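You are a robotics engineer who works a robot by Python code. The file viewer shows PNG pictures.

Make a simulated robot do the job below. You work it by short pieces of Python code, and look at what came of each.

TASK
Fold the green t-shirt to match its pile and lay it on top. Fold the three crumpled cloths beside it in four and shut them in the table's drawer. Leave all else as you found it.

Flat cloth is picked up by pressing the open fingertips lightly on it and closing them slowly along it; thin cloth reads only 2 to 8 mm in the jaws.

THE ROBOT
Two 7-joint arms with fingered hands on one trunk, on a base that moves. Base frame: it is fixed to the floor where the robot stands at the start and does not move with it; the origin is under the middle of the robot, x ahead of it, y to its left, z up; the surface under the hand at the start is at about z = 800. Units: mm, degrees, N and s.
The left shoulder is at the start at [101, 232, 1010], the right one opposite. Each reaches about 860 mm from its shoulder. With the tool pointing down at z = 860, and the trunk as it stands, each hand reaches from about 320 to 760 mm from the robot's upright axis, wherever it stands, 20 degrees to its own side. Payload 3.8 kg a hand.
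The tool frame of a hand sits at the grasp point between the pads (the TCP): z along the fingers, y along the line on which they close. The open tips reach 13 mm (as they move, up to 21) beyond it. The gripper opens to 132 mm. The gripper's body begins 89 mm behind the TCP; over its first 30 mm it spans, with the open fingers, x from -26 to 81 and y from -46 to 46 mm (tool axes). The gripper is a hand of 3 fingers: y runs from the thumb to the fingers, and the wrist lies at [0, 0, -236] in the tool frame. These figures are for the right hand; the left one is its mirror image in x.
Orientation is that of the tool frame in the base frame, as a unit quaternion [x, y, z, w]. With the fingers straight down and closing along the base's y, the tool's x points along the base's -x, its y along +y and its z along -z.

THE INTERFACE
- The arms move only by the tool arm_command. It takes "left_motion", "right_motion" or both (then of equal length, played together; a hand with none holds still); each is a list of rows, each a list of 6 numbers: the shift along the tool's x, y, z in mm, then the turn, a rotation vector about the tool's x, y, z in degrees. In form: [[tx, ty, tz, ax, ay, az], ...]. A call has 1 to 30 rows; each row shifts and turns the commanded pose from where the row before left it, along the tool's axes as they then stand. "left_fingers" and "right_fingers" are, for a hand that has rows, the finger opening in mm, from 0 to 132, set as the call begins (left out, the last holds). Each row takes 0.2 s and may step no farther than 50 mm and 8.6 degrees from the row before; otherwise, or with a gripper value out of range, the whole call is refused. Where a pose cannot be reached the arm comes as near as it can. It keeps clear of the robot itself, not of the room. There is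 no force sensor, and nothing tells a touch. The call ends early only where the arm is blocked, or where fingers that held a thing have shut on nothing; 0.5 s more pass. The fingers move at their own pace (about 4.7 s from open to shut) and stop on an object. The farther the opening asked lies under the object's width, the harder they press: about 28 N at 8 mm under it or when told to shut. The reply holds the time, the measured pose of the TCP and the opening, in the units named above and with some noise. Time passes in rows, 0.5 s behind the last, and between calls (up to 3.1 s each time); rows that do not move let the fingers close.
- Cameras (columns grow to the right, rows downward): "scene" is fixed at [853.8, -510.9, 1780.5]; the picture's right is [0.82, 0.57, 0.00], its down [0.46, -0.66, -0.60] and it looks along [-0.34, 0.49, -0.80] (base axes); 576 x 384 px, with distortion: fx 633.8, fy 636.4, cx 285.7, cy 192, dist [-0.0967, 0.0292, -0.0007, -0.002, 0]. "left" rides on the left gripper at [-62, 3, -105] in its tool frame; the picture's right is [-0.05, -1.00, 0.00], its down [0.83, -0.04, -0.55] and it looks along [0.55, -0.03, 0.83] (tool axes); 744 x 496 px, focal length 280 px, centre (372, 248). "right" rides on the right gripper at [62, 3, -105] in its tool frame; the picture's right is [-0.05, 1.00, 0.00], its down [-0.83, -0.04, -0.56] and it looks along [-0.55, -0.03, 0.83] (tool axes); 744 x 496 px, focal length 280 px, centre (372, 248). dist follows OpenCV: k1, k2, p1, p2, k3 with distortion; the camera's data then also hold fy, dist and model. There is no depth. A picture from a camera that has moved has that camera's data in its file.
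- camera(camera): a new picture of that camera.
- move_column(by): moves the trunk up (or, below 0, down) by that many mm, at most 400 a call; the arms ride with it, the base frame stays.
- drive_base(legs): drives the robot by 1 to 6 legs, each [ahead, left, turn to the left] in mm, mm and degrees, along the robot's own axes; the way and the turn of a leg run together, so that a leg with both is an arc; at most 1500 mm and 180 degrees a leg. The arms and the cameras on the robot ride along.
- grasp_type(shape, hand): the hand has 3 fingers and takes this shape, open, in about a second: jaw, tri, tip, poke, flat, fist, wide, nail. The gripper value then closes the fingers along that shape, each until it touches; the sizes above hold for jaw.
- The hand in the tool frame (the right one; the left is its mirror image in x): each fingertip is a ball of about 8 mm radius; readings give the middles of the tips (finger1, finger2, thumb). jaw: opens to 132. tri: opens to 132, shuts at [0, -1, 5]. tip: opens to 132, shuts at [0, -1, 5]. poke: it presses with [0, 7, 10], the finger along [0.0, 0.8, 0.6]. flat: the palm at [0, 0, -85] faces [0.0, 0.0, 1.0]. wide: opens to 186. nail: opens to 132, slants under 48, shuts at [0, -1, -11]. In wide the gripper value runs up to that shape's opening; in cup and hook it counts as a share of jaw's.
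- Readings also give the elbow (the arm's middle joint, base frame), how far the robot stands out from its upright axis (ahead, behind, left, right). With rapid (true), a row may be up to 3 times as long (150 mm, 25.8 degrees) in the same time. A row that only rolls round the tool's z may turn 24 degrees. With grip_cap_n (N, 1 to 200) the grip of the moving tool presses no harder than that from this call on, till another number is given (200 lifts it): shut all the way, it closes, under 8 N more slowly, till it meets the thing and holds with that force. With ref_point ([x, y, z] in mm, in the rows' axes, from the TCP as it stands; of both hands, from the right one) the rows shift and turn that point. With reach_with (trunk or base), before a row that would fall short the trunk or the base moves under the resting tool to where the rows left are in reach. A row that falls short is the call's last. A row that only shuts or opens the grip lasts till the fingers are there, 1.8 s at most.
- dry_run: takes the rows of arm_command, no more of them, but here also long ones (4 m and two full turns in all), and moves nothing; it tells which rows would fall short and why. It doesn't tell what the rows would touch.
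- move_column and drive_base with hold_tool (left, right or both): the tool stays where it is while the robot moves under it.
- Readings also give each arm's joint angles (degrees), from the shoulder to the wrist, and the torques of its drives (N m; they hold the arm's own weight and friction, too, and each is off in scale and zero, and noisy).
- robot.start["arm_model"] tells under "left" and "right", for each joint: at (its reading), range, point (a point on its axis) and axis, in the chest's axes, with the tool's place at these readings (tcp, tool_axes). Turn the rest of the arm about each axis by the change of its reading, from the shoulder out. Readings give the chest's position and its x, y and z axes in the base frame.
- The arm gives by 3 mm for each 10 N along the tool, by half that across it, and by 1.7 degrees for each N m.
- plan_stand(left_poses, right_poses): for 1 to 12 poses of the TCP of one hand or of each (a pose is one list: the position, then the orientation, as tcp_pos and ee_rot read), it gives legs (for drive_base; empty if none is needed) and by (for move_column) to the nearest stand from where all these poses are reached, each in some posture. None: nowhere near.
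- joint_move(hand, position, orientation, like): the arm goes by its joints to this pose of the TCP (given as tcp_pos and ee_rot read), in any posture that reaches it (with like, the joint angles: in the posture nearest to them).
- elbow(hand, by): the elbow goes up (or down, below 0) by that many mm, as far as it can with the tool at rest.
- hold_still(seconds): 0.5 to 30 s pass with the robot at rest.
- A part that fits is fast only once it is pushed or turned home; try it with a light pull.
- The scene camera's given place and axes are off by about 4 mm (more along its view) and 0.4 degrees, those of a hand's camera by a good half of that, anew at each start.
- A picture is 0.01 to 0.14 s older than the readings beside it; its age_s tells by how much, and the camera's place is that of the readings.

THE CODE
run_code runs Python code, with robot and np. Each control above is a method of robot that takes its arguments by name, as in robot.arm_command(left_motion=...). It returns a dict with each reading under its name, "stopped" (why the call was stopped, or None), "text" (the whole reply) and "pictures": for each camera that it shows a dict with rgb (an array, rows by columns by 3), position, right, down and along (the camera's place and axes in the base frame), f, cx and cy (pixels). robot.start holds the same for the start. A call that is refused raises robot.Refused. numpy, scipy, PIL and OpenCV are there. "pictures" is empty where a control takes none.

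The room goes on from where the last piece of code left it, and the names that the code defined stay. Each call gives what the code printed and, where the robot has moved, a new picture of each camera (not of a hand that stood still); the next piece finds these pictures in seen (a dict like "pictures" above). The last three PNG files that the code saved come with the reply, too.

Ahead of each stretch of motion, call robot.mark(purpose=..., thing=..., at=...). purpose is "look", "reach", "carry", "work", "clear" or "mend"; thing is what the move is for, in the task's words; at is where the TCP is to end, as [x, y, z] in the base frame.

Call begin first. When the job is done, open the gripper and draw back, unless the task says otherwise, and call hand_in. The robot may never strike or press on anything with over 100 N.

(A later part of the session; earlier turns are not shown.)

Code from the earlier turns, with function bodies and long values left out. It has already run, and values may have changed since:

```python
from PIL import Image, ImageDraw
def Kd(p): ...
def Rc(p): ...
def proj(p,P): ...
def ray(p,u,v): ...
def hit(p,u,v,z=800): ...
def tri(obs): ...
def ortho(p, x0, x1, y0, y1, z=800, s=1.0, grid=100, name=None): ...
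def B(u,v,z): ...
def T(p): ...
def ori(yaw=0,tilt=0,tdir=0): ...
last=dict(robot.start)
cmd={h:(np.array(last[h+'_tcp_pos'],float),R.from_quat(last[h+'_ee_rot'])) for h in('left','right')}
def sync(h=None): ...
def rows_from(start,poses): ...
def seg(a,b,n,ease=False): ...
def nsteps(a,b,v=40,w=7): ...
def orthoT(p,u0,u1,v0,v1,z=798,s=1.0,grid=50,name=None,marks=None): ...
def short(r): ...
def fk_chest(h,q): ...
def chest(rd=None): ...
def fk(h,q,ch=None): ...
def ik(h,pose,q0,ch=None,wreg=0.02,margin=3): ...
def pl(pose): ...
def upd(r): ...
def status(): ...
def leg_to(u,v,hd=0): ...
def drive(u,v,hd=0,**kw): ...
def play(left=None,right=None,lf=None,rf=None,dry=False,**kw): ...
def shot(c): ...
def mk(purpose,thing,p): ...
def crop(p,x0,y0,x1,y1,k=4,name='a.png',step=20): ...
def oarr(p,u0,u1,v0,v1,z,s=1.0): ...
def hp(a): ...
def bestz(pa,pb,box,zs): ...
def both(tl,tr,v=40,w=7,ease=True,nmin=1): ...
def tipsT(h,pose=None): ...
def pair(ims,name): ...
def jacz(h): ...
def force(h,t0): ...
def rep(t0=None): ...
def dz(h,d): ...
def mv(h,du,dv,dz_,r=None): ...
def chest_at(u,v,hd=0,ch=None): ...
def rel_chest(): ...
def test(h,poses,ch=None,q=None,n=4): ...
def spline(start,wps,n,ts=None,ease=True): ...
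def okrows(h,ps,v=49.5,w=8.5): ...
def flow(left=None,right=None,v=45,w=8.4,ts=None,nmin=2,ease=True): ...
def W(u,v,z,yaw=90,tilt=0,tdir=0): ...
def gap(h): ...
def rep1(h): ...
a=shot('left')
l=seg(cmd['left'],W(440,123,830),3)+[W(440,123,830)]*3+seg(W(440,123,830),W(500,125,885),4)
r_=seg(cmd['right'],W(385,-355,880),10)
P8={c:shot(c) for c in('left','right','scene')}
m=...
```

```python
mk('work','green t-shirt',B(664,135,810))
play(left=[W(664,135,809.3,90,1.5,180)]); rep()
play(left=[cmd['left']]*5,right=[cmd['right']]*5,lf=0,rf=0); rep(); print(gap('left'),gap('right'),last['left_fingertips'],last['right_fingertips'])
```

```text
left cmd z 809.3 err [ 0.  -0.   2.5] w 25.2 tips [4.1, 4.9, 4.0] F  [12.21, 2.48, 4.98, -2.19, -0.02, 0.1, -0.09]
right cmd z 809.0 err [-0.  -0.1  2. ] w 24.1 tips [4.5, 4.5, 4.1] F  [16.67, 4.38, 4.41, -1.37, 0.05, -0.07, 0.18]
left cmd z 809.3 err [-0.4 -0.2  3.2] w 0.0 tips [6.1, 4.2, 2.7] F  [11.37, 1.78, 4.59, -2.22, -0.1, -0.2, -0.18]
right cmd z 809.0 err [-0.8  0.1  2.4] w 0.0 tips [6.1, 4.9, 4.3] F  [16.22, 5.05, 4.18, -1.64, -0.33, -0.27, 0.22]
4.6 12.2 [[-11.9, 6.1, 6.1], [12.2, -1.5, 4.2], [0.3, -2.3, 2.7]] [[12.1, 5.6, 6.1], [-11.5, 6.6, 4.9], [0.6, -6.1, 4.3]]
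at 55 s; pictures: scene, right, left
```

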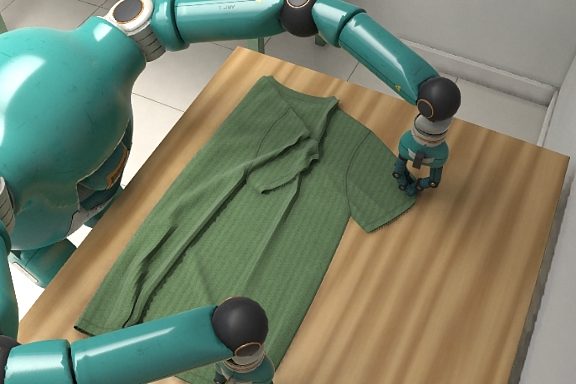

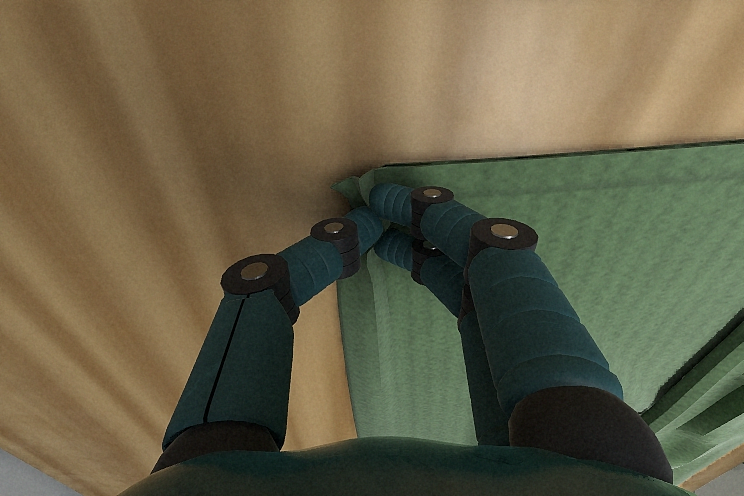

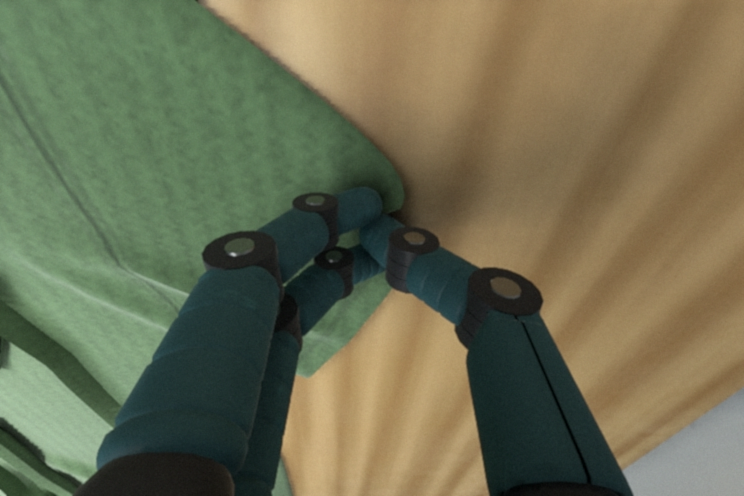

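```python
play(left=seg(cmd['left'],W(662,135,836,90,1.5,180),3),right=seg(cmd['right'],W(556,-355,830,90,1.5,180),3)); rep(); print(gap('left'),gap('right'),last['left_fingertips'],last['right_fingertips'])
P9={c:shot(c) for c in('left','right','scene')}
pair([crop(P9['left'],260,120,480,340,4,None),crop(P9['scene'],340,130,460,250,7,None)],'a.png')
```

```text
left cmd z 836.0 err [-0.1  0.4  1.2] w 0.0 tips [6.1, 4.2, 2.7] F  [13.06, 1.82, 5.74, -3.02, 0.0, 0.12, -0.17]
right cmd z 830.0 err [-0.1  0.6  0.8] w 0.0 tips [6.1, 5.2, 4.3] F  [18.13, 5.01, 5.07, -2.12, -0.25, -0.07, 0.21]
4.6 11.2 [[-11.9, 6.1, 6.1], [12.2, -1.5, 4.2], [0.3, -2.3, 2.7]] [[12.1, 5.6, 6.1], [-12.3, 4.6, 5.2], [0.6, -6.1, 4.3]]
at 56 s; pictures: scene, right, left, a.png
```

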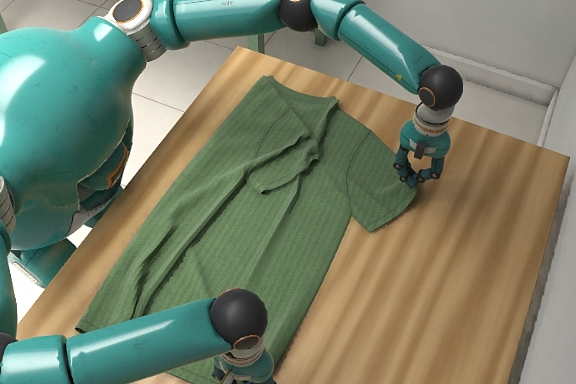

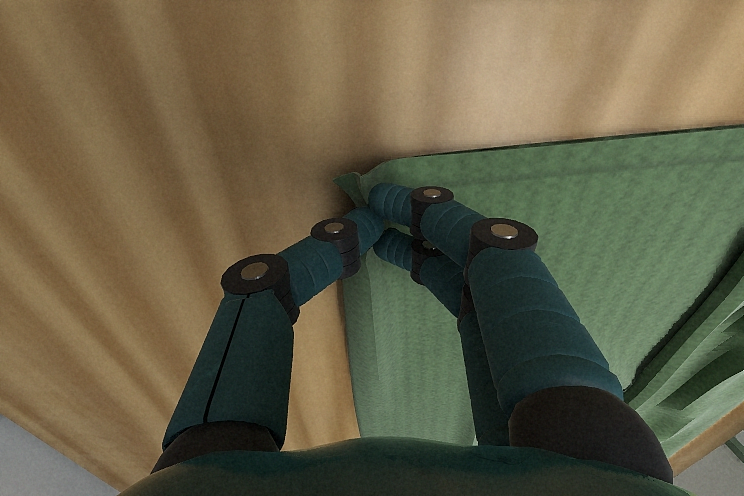

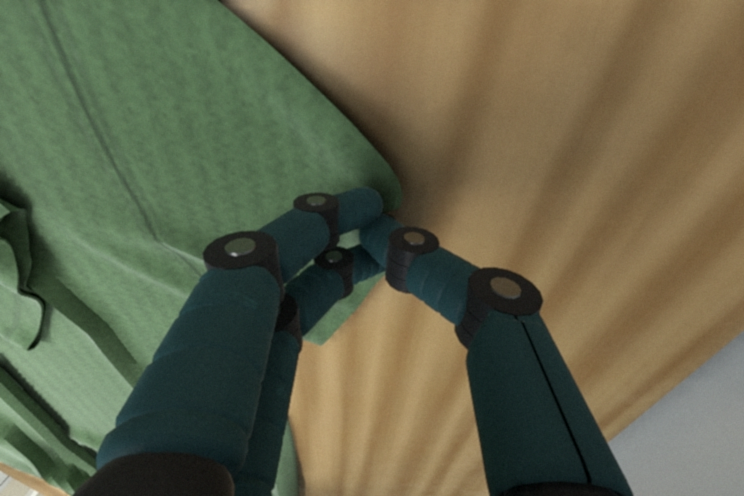

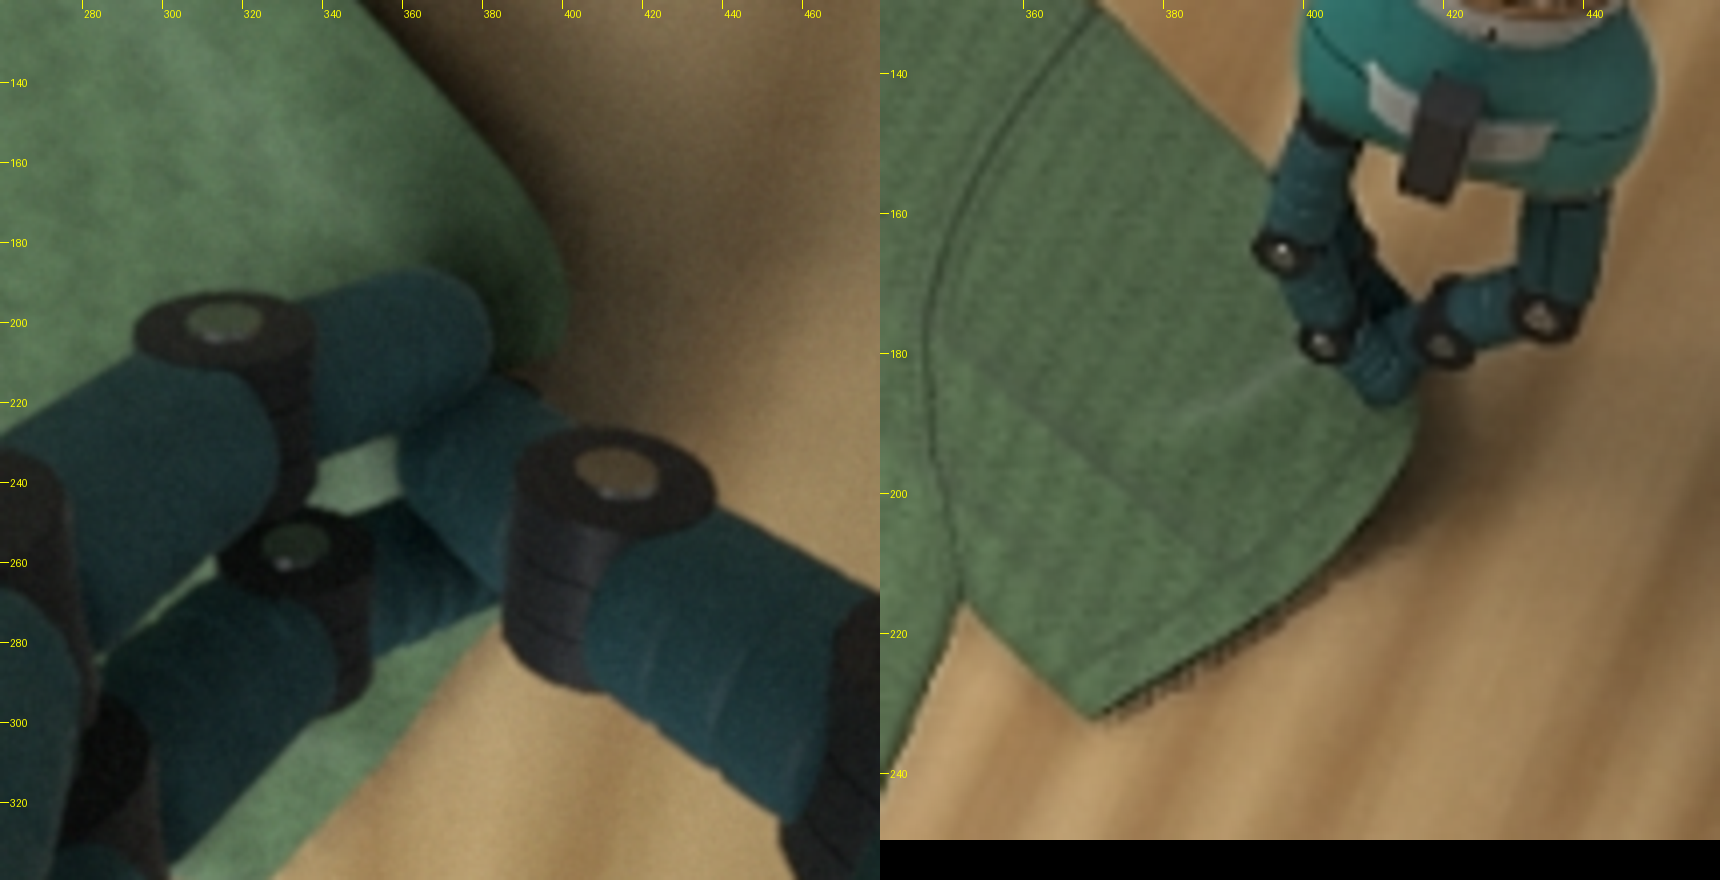

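```python
CHrel=rel_chest()
ch=chest_at(-15,-111)
test('left',[W(600,138,960,90,15,0),W(520,140,1090,90,35,0),W(520,140,1230,90,55,0),W(650,140,1000,90,45,0),W(865,140,870,90,55,0),W(670,140,990,90,40,0),W(460,140,830,90,30,0)],ch)
test('right',[W(520,-358,900,90,15,0),W(490,-360,980,90,30,0),W(500,-360,1100,90,45,0),W(600,-360,900,90,30,0),W(735,-360,850,90,30,0),W(670,-360,890,90,25,0),W(600,-360,830,90,35,0)],ch)
m=flow([W(600,138,960,90,15,0),W(520,140,1090,90,35,0),W(520,140,1230,90,55,0)],[W(520,-358,900,90,15,0),W(490,-360,980,90,30,0),W(500,-360,1100,90,45,0)])
play(**m,dry=True)
```

```text
left [600. 138. 960.] q [149.  75. -99.  88. -75.  84.  42.] err 0.0 elbow [ 302.  316. 1148.]
  left [ 520.  140. 1090.] q [165.  89. -92. 110. -82.  90.  54.] err 0.0 elbow [ 225.  365. 1168.]
  left [ 520.  140. 1230.] q [167.  86. -76. 104. -93.  94.  52.] err 0.0 elbow [ 224.  355. 1184.]
  left [ 650.  140. 1000.] q [ 142.   83.  -88.  104. -104.   69.   57.] err 0.0 elbow [ 278.  354. 1123.]
  left [865. 140. 870.] q [ 122.   53.  -91.   52. -111.   37.   44.] err 0.0 elbow [ 389.  237. 1031.]
  left [670. 140. 990.] q [141.  79. -88.  95. -99.  70.  50.] err 0.0 elbow [ 298.  337. 1122.]
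  left [460. 140. 830.] q [ 167.   94. -135.  141. -110.   61.   81.] err 1.6 elbow [ 212.  389. 1136.]
  right [ 520. -358.  900.] q [132.  86. -80. 113. -83.  86.  57.] err 0.0 elbow [ 274. -591. 1098.]
  right [ 490. -360.  980.] q [140.  94. -74. 125. -86.  88.  64.] err 0.0 elbow [ 229. -613. 1115.]
  right [ 500. -360. 1100.] q [150.  93. -68. 121. -90.  93.  61.] err 0.0 elbow [ 223. -606. 1137.]
  right [ 600. -360.  900.] q [129.  83. -81. 109. -98.  75.  57.] err 0.0 elbow [ 286. -585. 1087.]
  right [ 735. -360.  850.] q [123.  64. -83.  73. -98.  66.  40.] err 0.0 elbow [ 359. -512. 1052.]
  right [ 670. -360.  890.] q [128.  72. -82.  86. -94.  75.  45.] err 0.0 elbow [ 333. -541. 1078.]
  right [ 600. -360.  830.] q [ 120.   84.  -84.  116. -113.   65.   67.] err 0.0 elbow [ 283. -595. 1061.]
dry: every row is in reach
at 56 s; pictures: scene
```

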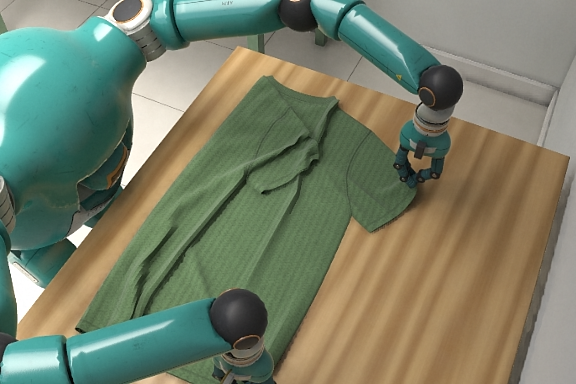

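```python
mk('mend','green t-shirt',B(140,140,1230))
m=flow([W(610,138,960,90,15,0),W(520,140,1120,90,38,0)],[W(530,-356,900,90,15,0),W(500,-358,1000,90,32,0)],v=35)
play(**m); print(gap('left'),gap('right'))
a=shot('scene'); Image.fromarray(a['rgb']).save('a.png')
if gap('left')>2.5 and gap('right')>3:
    r=drive(-385,-111); status(); print(gap('left'),gap('right'))
```

```text
3.8 10.5
t 61.6 base uv [-394.7 -112.9] hd 0.3 chest [-333. -112.  994.] travel [-291.0, 190.0]
left tcpT [ 146.7  139.8 1120.2] cmd [ 146.7  139.8 1120.2] w 0.0 q [153.  86. -71. 107. -86.  97.  54.]
right tcpT [ 128.7 -358.6 1000.8] cmd [ 128.7 -358.6 1000.8] w 0.0 q [142.  93. -75. 123. -87.  88.  62.]
3.3 10.5
at 62 s; pictures: scene, right, left, a.png
```

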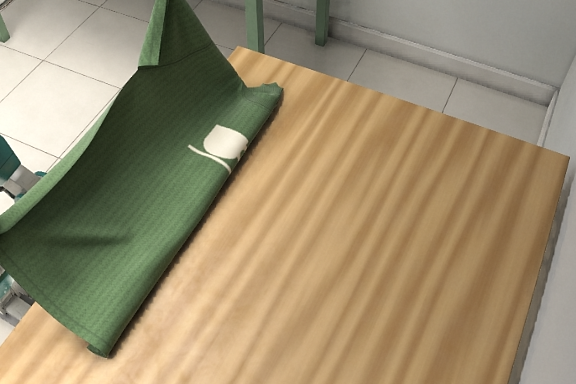

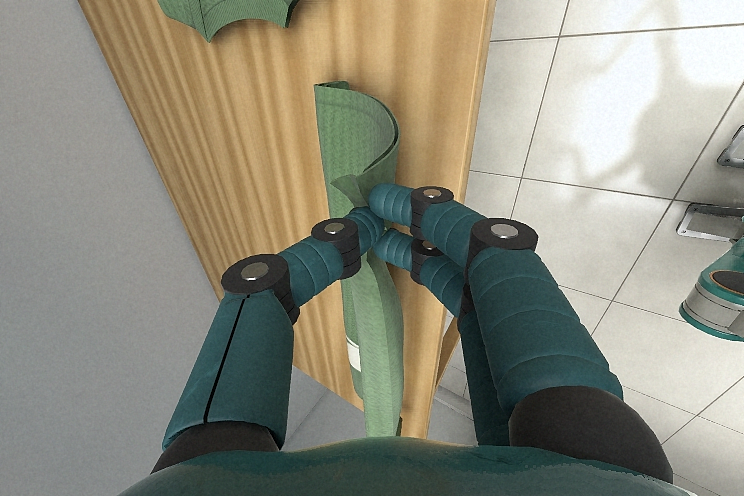

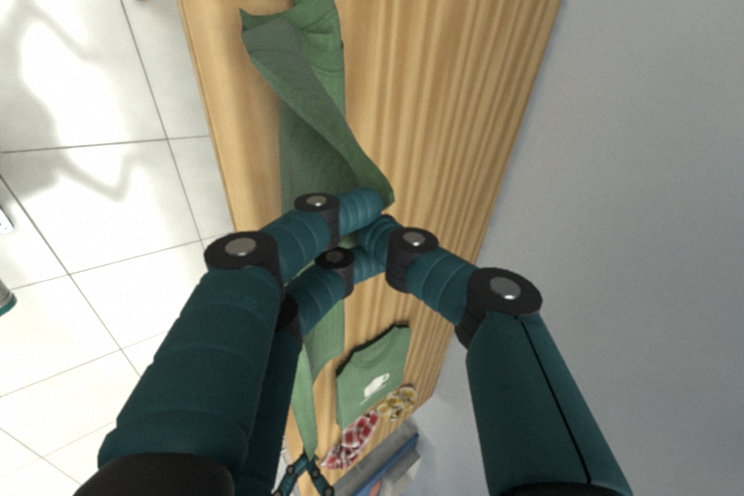

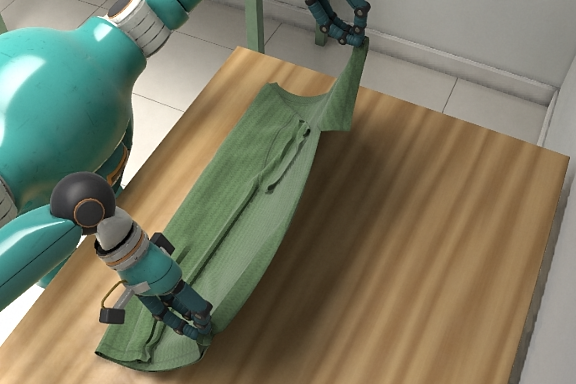

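```python
PA=dict(seen)
m=flow([W(135,140,1262,90,58,0)],[W(125,-358,1135,90,48,0)],v=30)
if play(**m,dry=True):
    play(**m); print(gap('left'),gap('right'))
    a=shot('scene'); Image.fromarray(a['rgb']).save('a.png')
    if gap('left')>2.0 and gap('right')>3:
        r=drive(-465,-112); status(); print(gap('left'),gap('right'))
```

```text
dry: every row is in reach
3.3 10.5
t 66.1 base uv [-460.1 -112.9] hd -0.2 chest [-401. -111.  994.] travel [-292.0, 190.0]
left tcpT [  68.1  137.4 1261.5] cmd [  68.1  137.4 1261.5] w 0.0 q [158.  82. -58. 101. -98. 102.  50.]
right tcpT [  54.6 -360.2 1134.7] cmd [  54.6 -360.2 1134.7] w 0.0 q [151.  91. -65. 118. -90.  96.  60.]
3.3 10.5
at 66 s; pictures: scene, right, left, a.png
```

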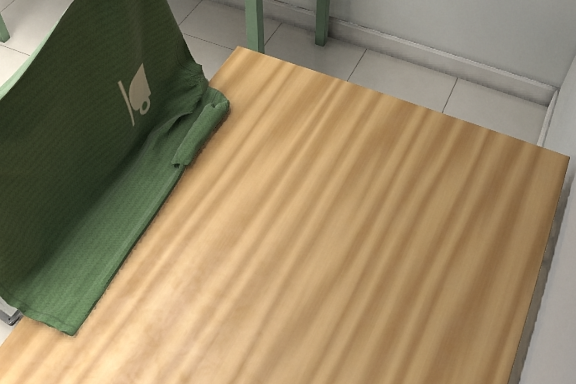

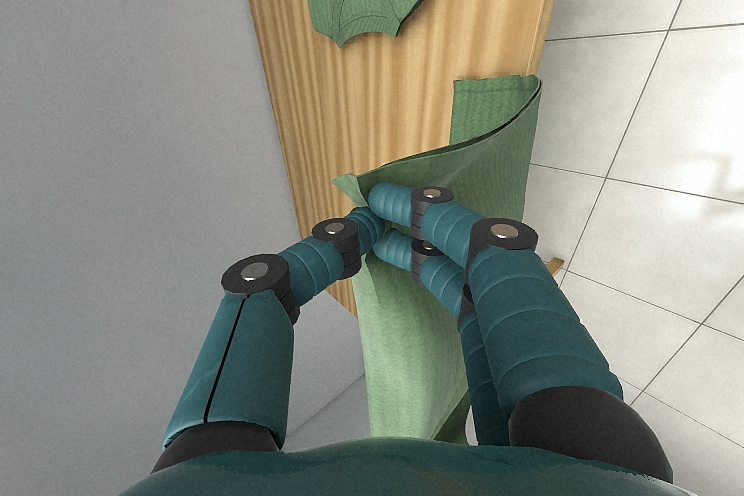

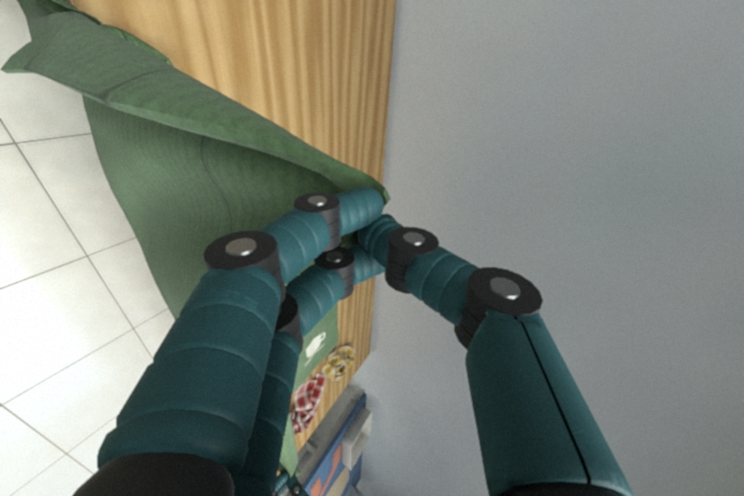

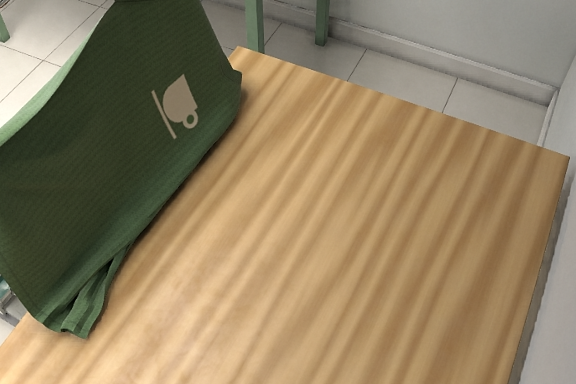

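```python
PB=dict(seen)
m=flow([W(50,138,1070,90,38,0)],[W(45,-360,942,90,30,0)],v=35)
if play(**m,dry=True):
    play(**m); print(gap('left'),gap('right'))
```

```text
dry: every row is in reach
3.3 10.5
at 70 s; pictures: scene, right, left
```

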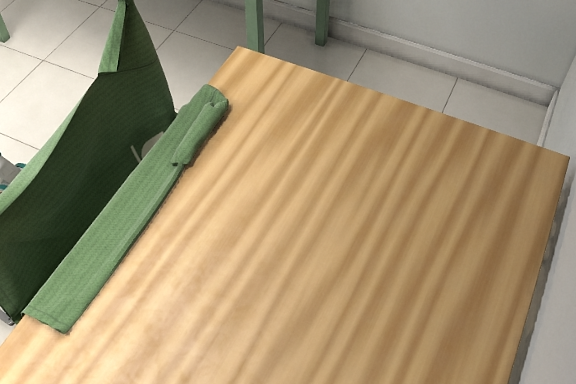

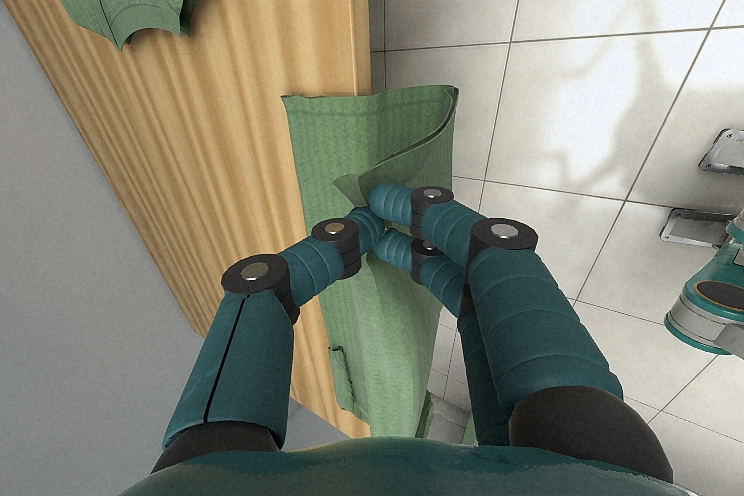

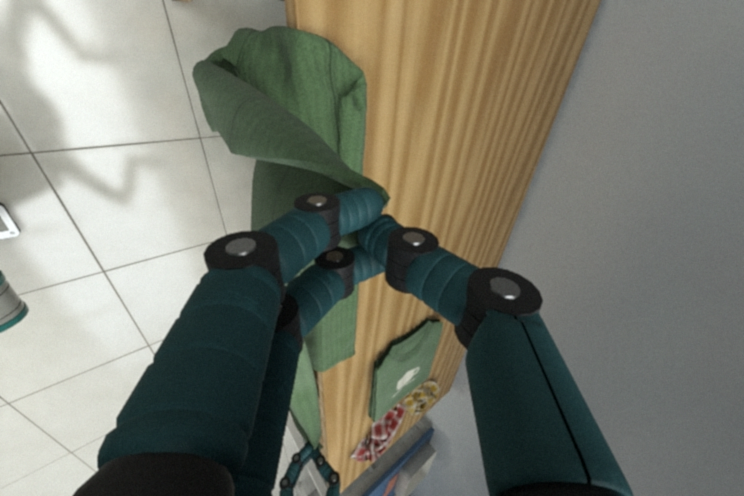

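```python
PC=dict(seen)
r=drive(-715,-112); status(); print(gap('left'),gap('right'))
robot.hold_still(seconds=1.0)
```

```text
t 73.7 base uv [-714.8 -111.3] hd 0.1 chest [-658. -111.  994.] travel [-292.0, 190.0]
left tcpT [-207.7  140.3 1070.3] cmd [-207.7  140.3 1070.3] w 0.0 q [142.  92. -62. 120. -86.  96.  61.]
right tcpT [-210.  -357.8  942.1] cmd [-210.  -357.8  942.1] w 0.0 q [134.  95. -75. 130. -91.  83.  66.]
3.3 10.5
at 75 s; pictures: scene, right, left
```

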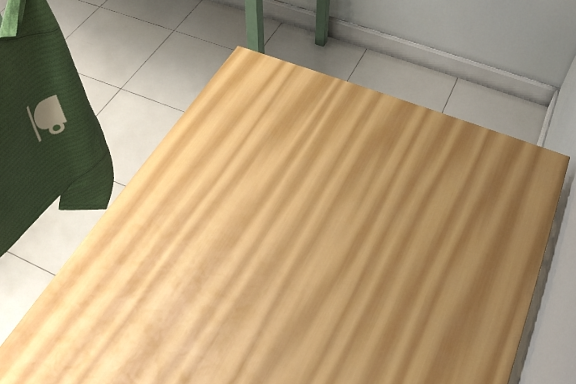

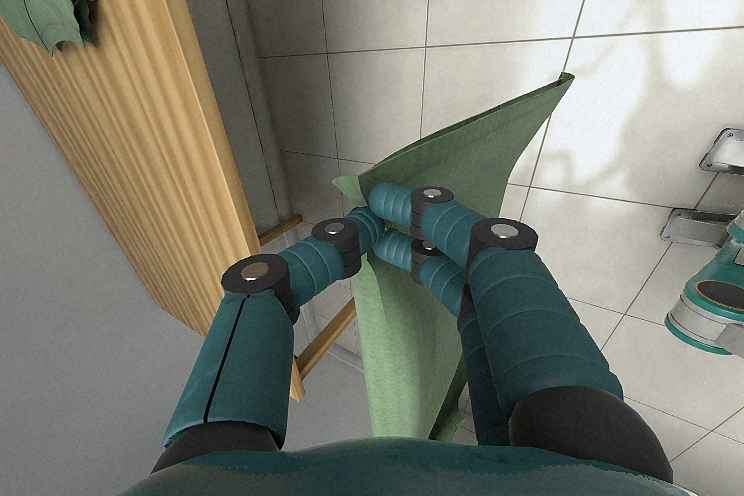

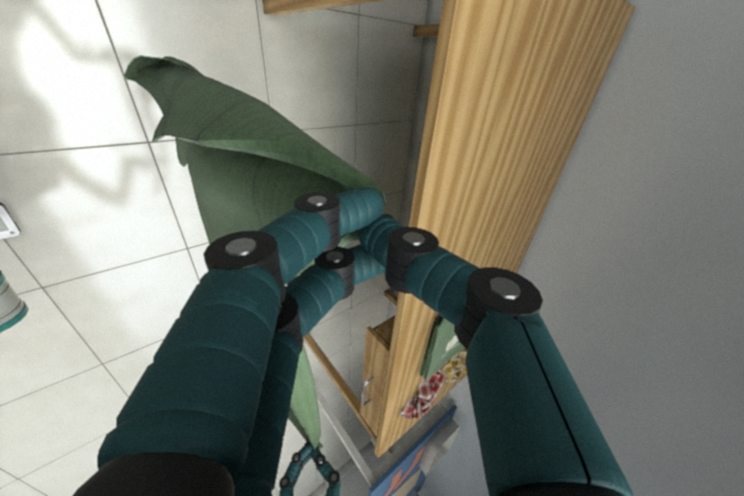

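```python
PD=dict(seen)
mk('mend','green t-shirt',B(885,140,868))
r=drive(-350,-112); status(); print(gap('left'),gap('right'))
a=shot('scene'); Image.fromarray(a['rgb']).save('a.png')
m=flow([W(330,141,975,90,42,0),W(548,141,872,90,62,0)],[W(240,-359,895,90,30,0),W(418,-359,850,90,35,0)],v=32)
if play(**m,dry=True):
    play(**m); status(); print(gap('left'),gap('right'))
```

```text
t 77.4 base uv [-345.8 -112.6] hd -0.6 chest [-291. -113.  994.] travel [-292.0, 190.0]
left tcpT [ 162.5  133.  1069.8] cmd [ 162.5  133.  1069.8] w 0.0 q [142.  92. -62. 120. -86.  96.  61.]
right tcpT [ 154.2 -365.   941.5] cmd [ 154.2 -365.   941.5] w 0.0 q [134.  95. -75. 130. -91.  83.  66.]
3.3 10.5
dry: every row is in reach
t 81.4 base uv [-345.5 -112.5] hd -0.6 chest [-291. -113.  993.] travel [-292.0, 190.0]
left tcpT [547.  140.7 872.2] cmd [548. 141. 872.] w 0.0 q [ 113.   53.  -75.   54. -130.   36.   48.]
right tcpT [ 417.7 -358.4  850.4] cmd [ 418. -359.  850.] w 0.0 q [ 122.   64.  -82.   75. -104.   62.   43.]
2.8 10.5
at 81 s; pictures: scene, right, left, a.png
```

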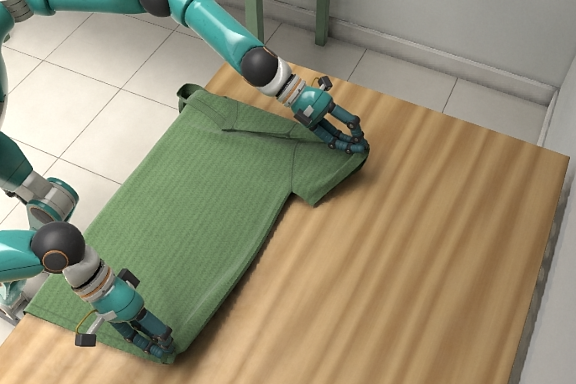

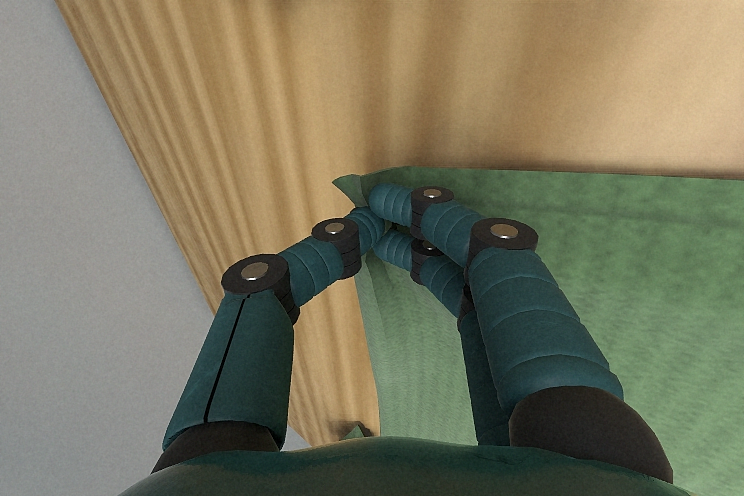

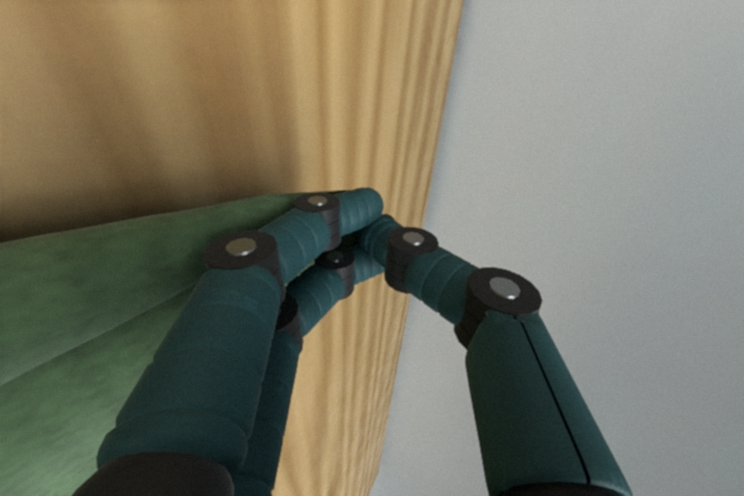

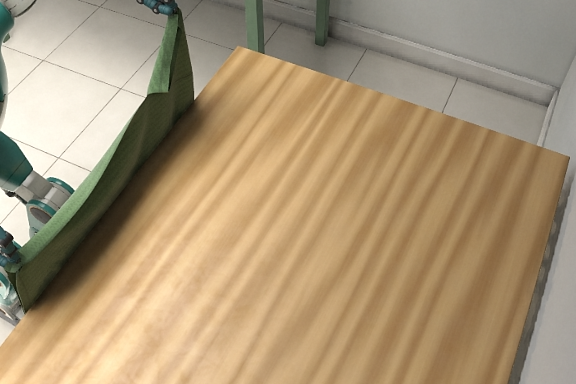

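```python
PE=dict(seen)
crop(PE['scene'],150,50,400,230,6,'a.png')
orthoT(PE['scene'],0,700,-480,380,z=801,s=1.5,name='b.png')
```

```text
at 81 s; pictures: a.png, b.png
```

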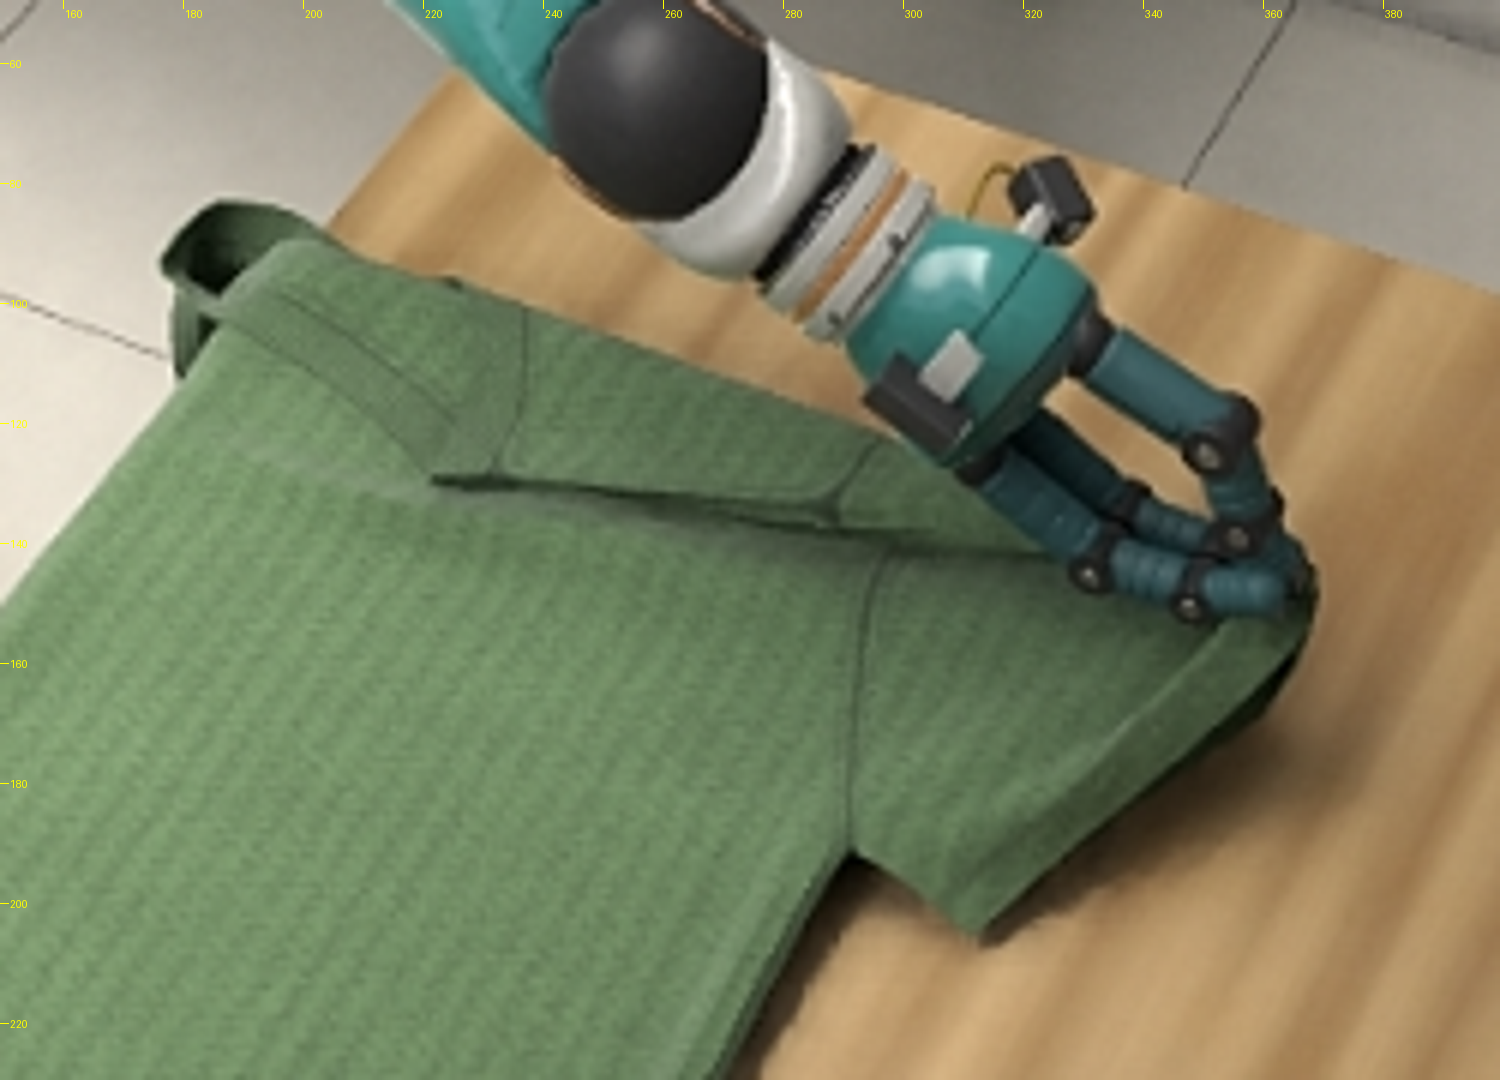

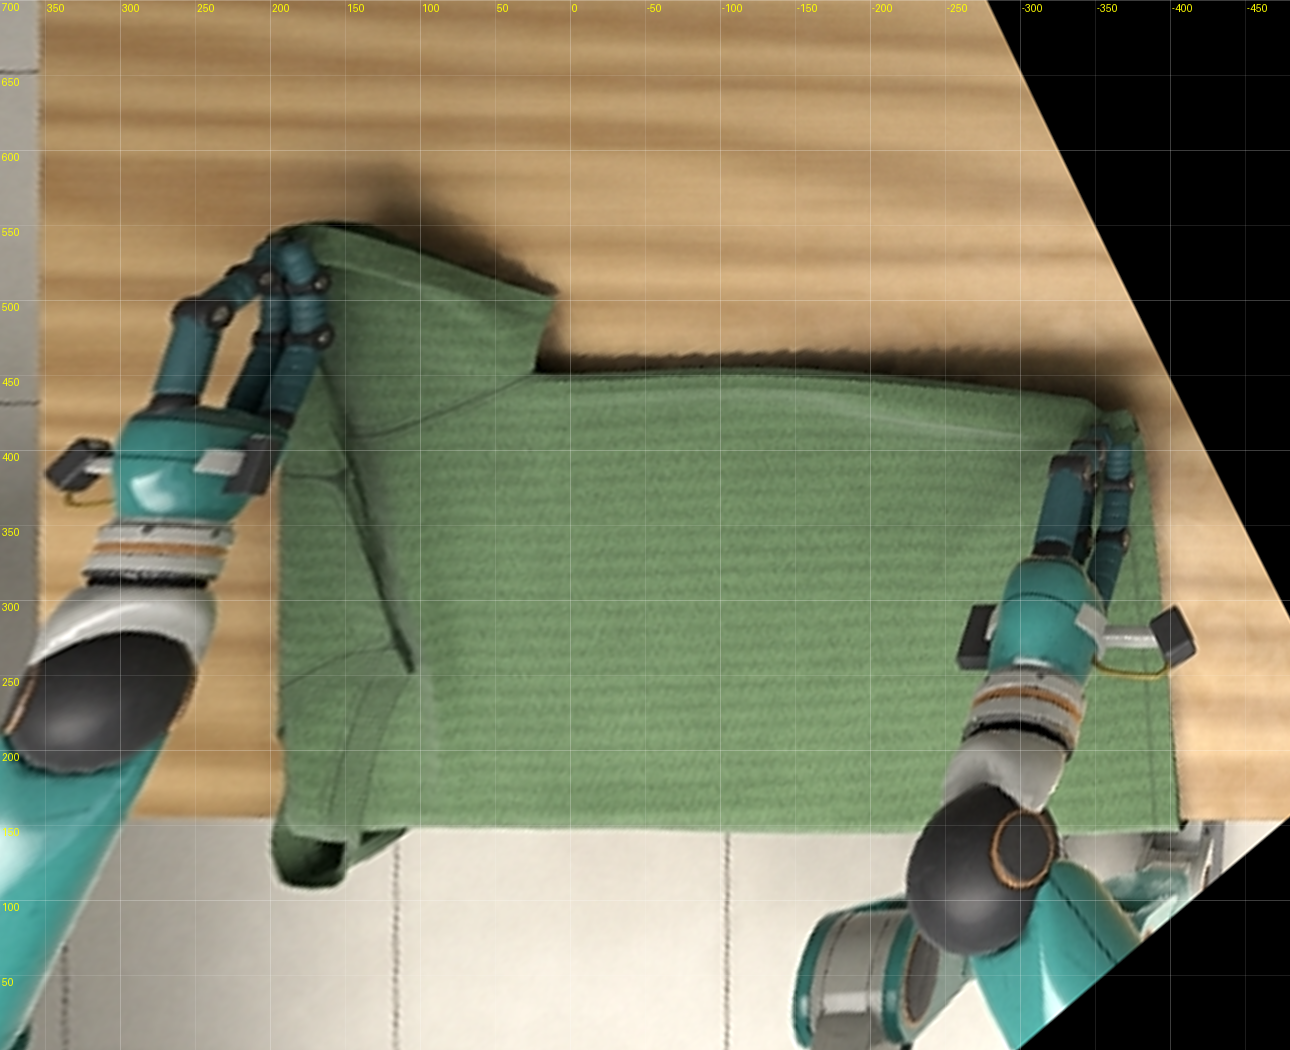

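```python
m=flow([W(548,143,866,90,62,0)],[W(438,-357,846,90,35,0)],v=15)
play(**m)
r=drive(-20,-100,-0.3); status(); print(gap('left'),gap('right'))
PF={c:shot(c) for c in('left','right','scene')}
orthoT(PF['scene'],80,950,-480,380,z=801,s=1.4,name='b.png')
```

```text
t 85.6 base uv [-20.8 -98.8] hd 0.0 chest [ 33. -99. 994.] travel [-291.0, 190.0]
left tcpT [869.7 161.7 866.3] cmd [869.7 161.7 866.3] w 0.0 q [ 113.   53.  -75.   53. -130.   35.   48.]
right tcpT [ 762.4 -339.   846.1] cmd [ 762.4 -339.   846.1] w 0.0 q [ 121.   60.  -82.   68. -103.   60.   40.]
2.8 10.5
at 86 s; pictures: scene, right, left, b.png
```

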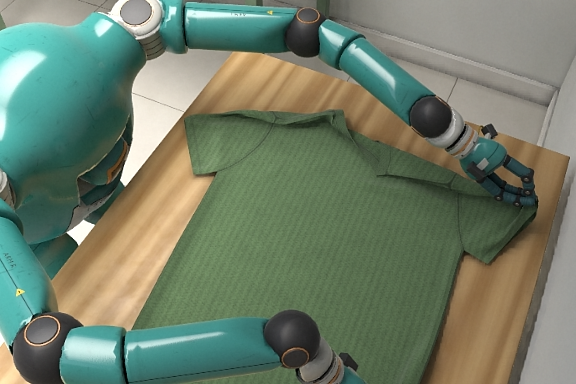

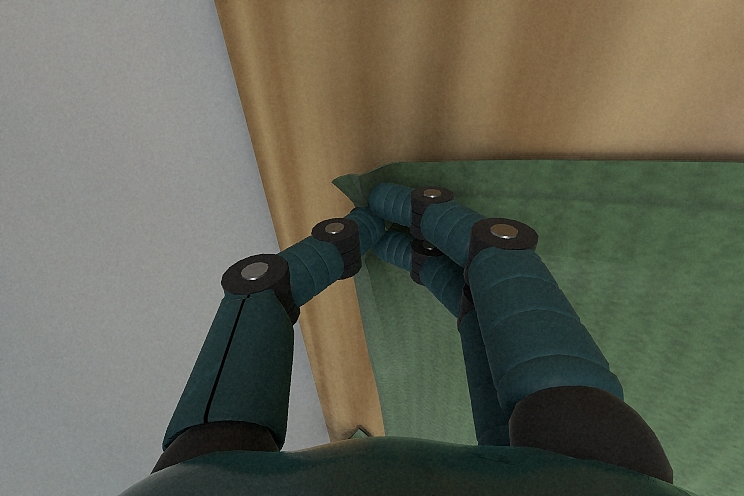

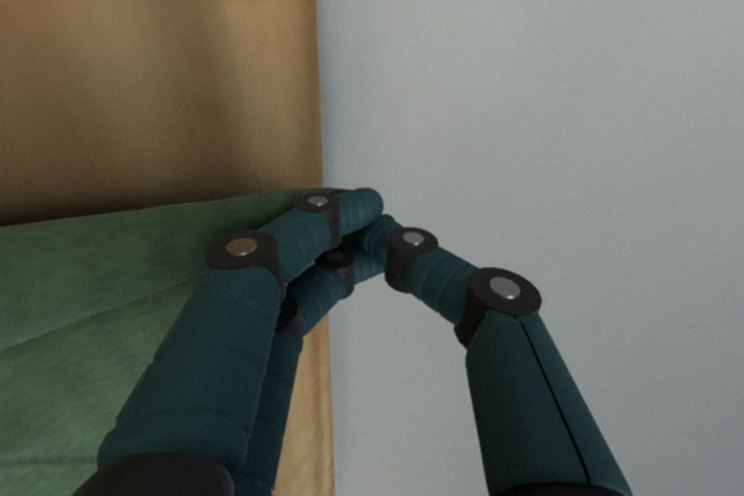

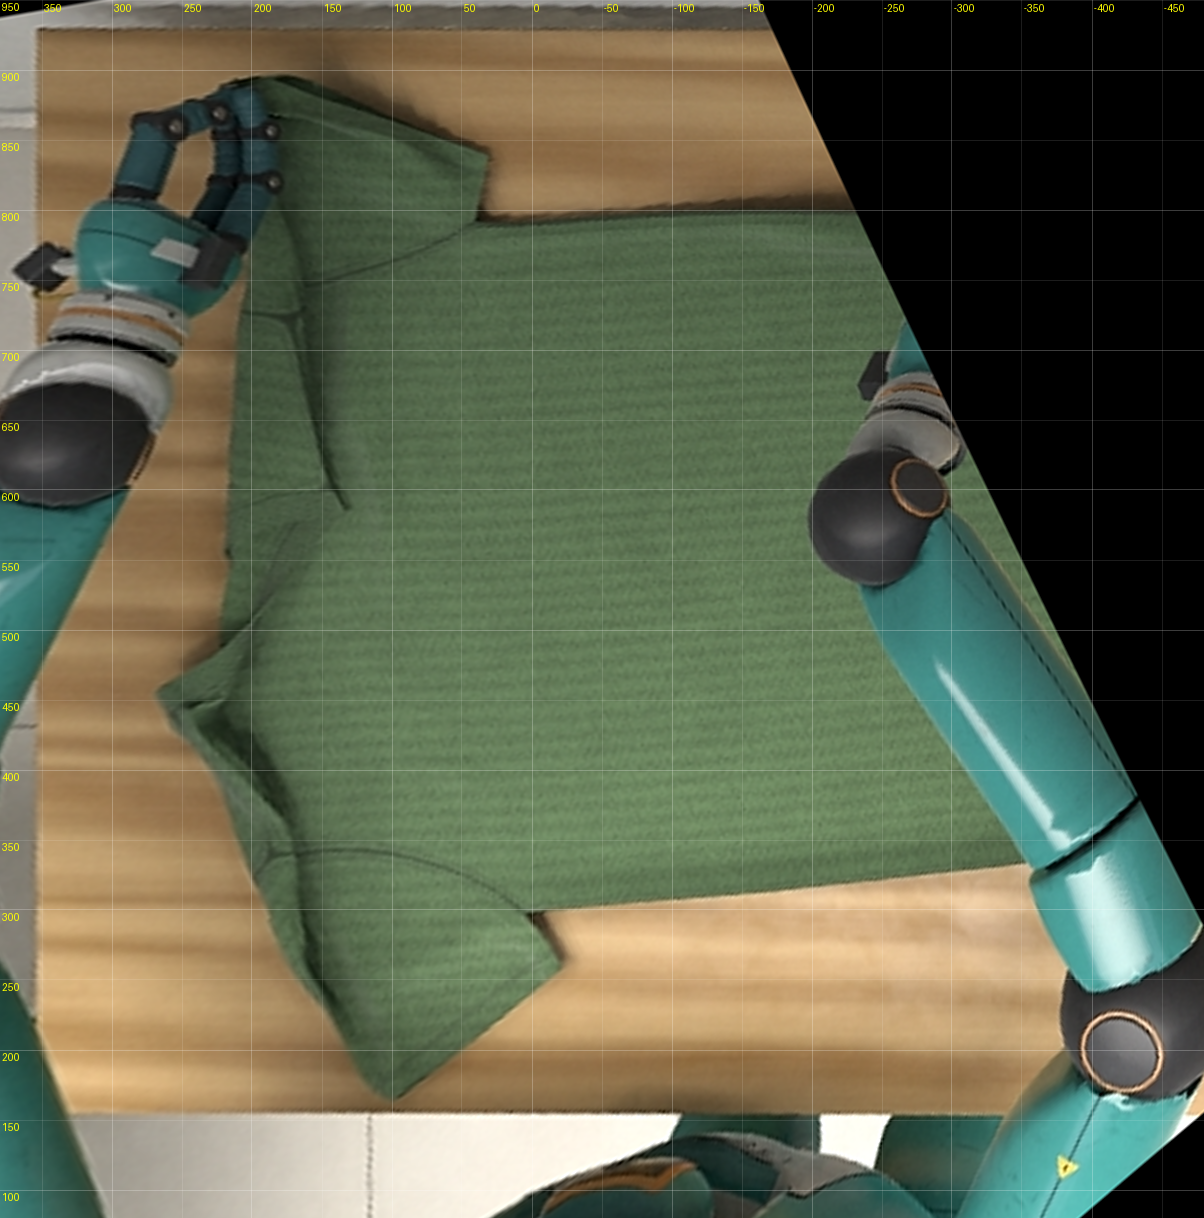

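```python
mk('clear','green t-shirt',B(640,90,870))
l=seg(cmd['left'],W(876,160,846,90,58,0),3)+[W(876,160,846,90,58,0)]*4
r_=seg(cmd['right'],W(768,-339,833,90,35,0),3)+[W(768,-339,833,90,35,0)]*4
play(left=l[:3],right=r_[:3])
save=dict(cmd); cmd['left']=l[-1]; cmd['right']=r_[-1]
m=flow([W(868,160,900,90,55,0),W(760,125,915,90,30,0),W(630,90,860,90,0,0)],[W(765,-339,885,90,33,0),W(660,-345,905,90,20,0),W(520,-350,900,90,0,0)],v=40)
cmd.update(save)
m={'left':l[3:]+m['left'],'right':r_[3:]+m['right']}
if play(**m,dry=True):
    play(**m,lf=60,rf=26); status()
    PG={c:shot(c) for c in('left','right','scene')}
    orthoT(PG['scene'],80,950,-480,380,z=801,s=1.4,name='b.png')
    orthoT(PG['left'],380,850,0,300,z=802,s=2.5,grid=20,marks=tipsT('left'),name='c.png')
```

```text
dry: every row is in reach
t 91.3 base uv [-20.6 -98.8] hd 0.0 chest [ 33. -99. 993.] travel [-291.0, 190.0]
left tcpT [629.8  90.2 859.7] cmd [630.  90. 860.] w 59.7 q [123.  53. -71.  63. -86. 100.  38.]
right tcpT [ 520.  -349.1  900.5] cmd [ 520. -350.  900.] w 26.9 q [129.  77. -77.  96. -74.  98.  48.]
at 91 s; pictures: scene, right, left, b.png, c.png
```

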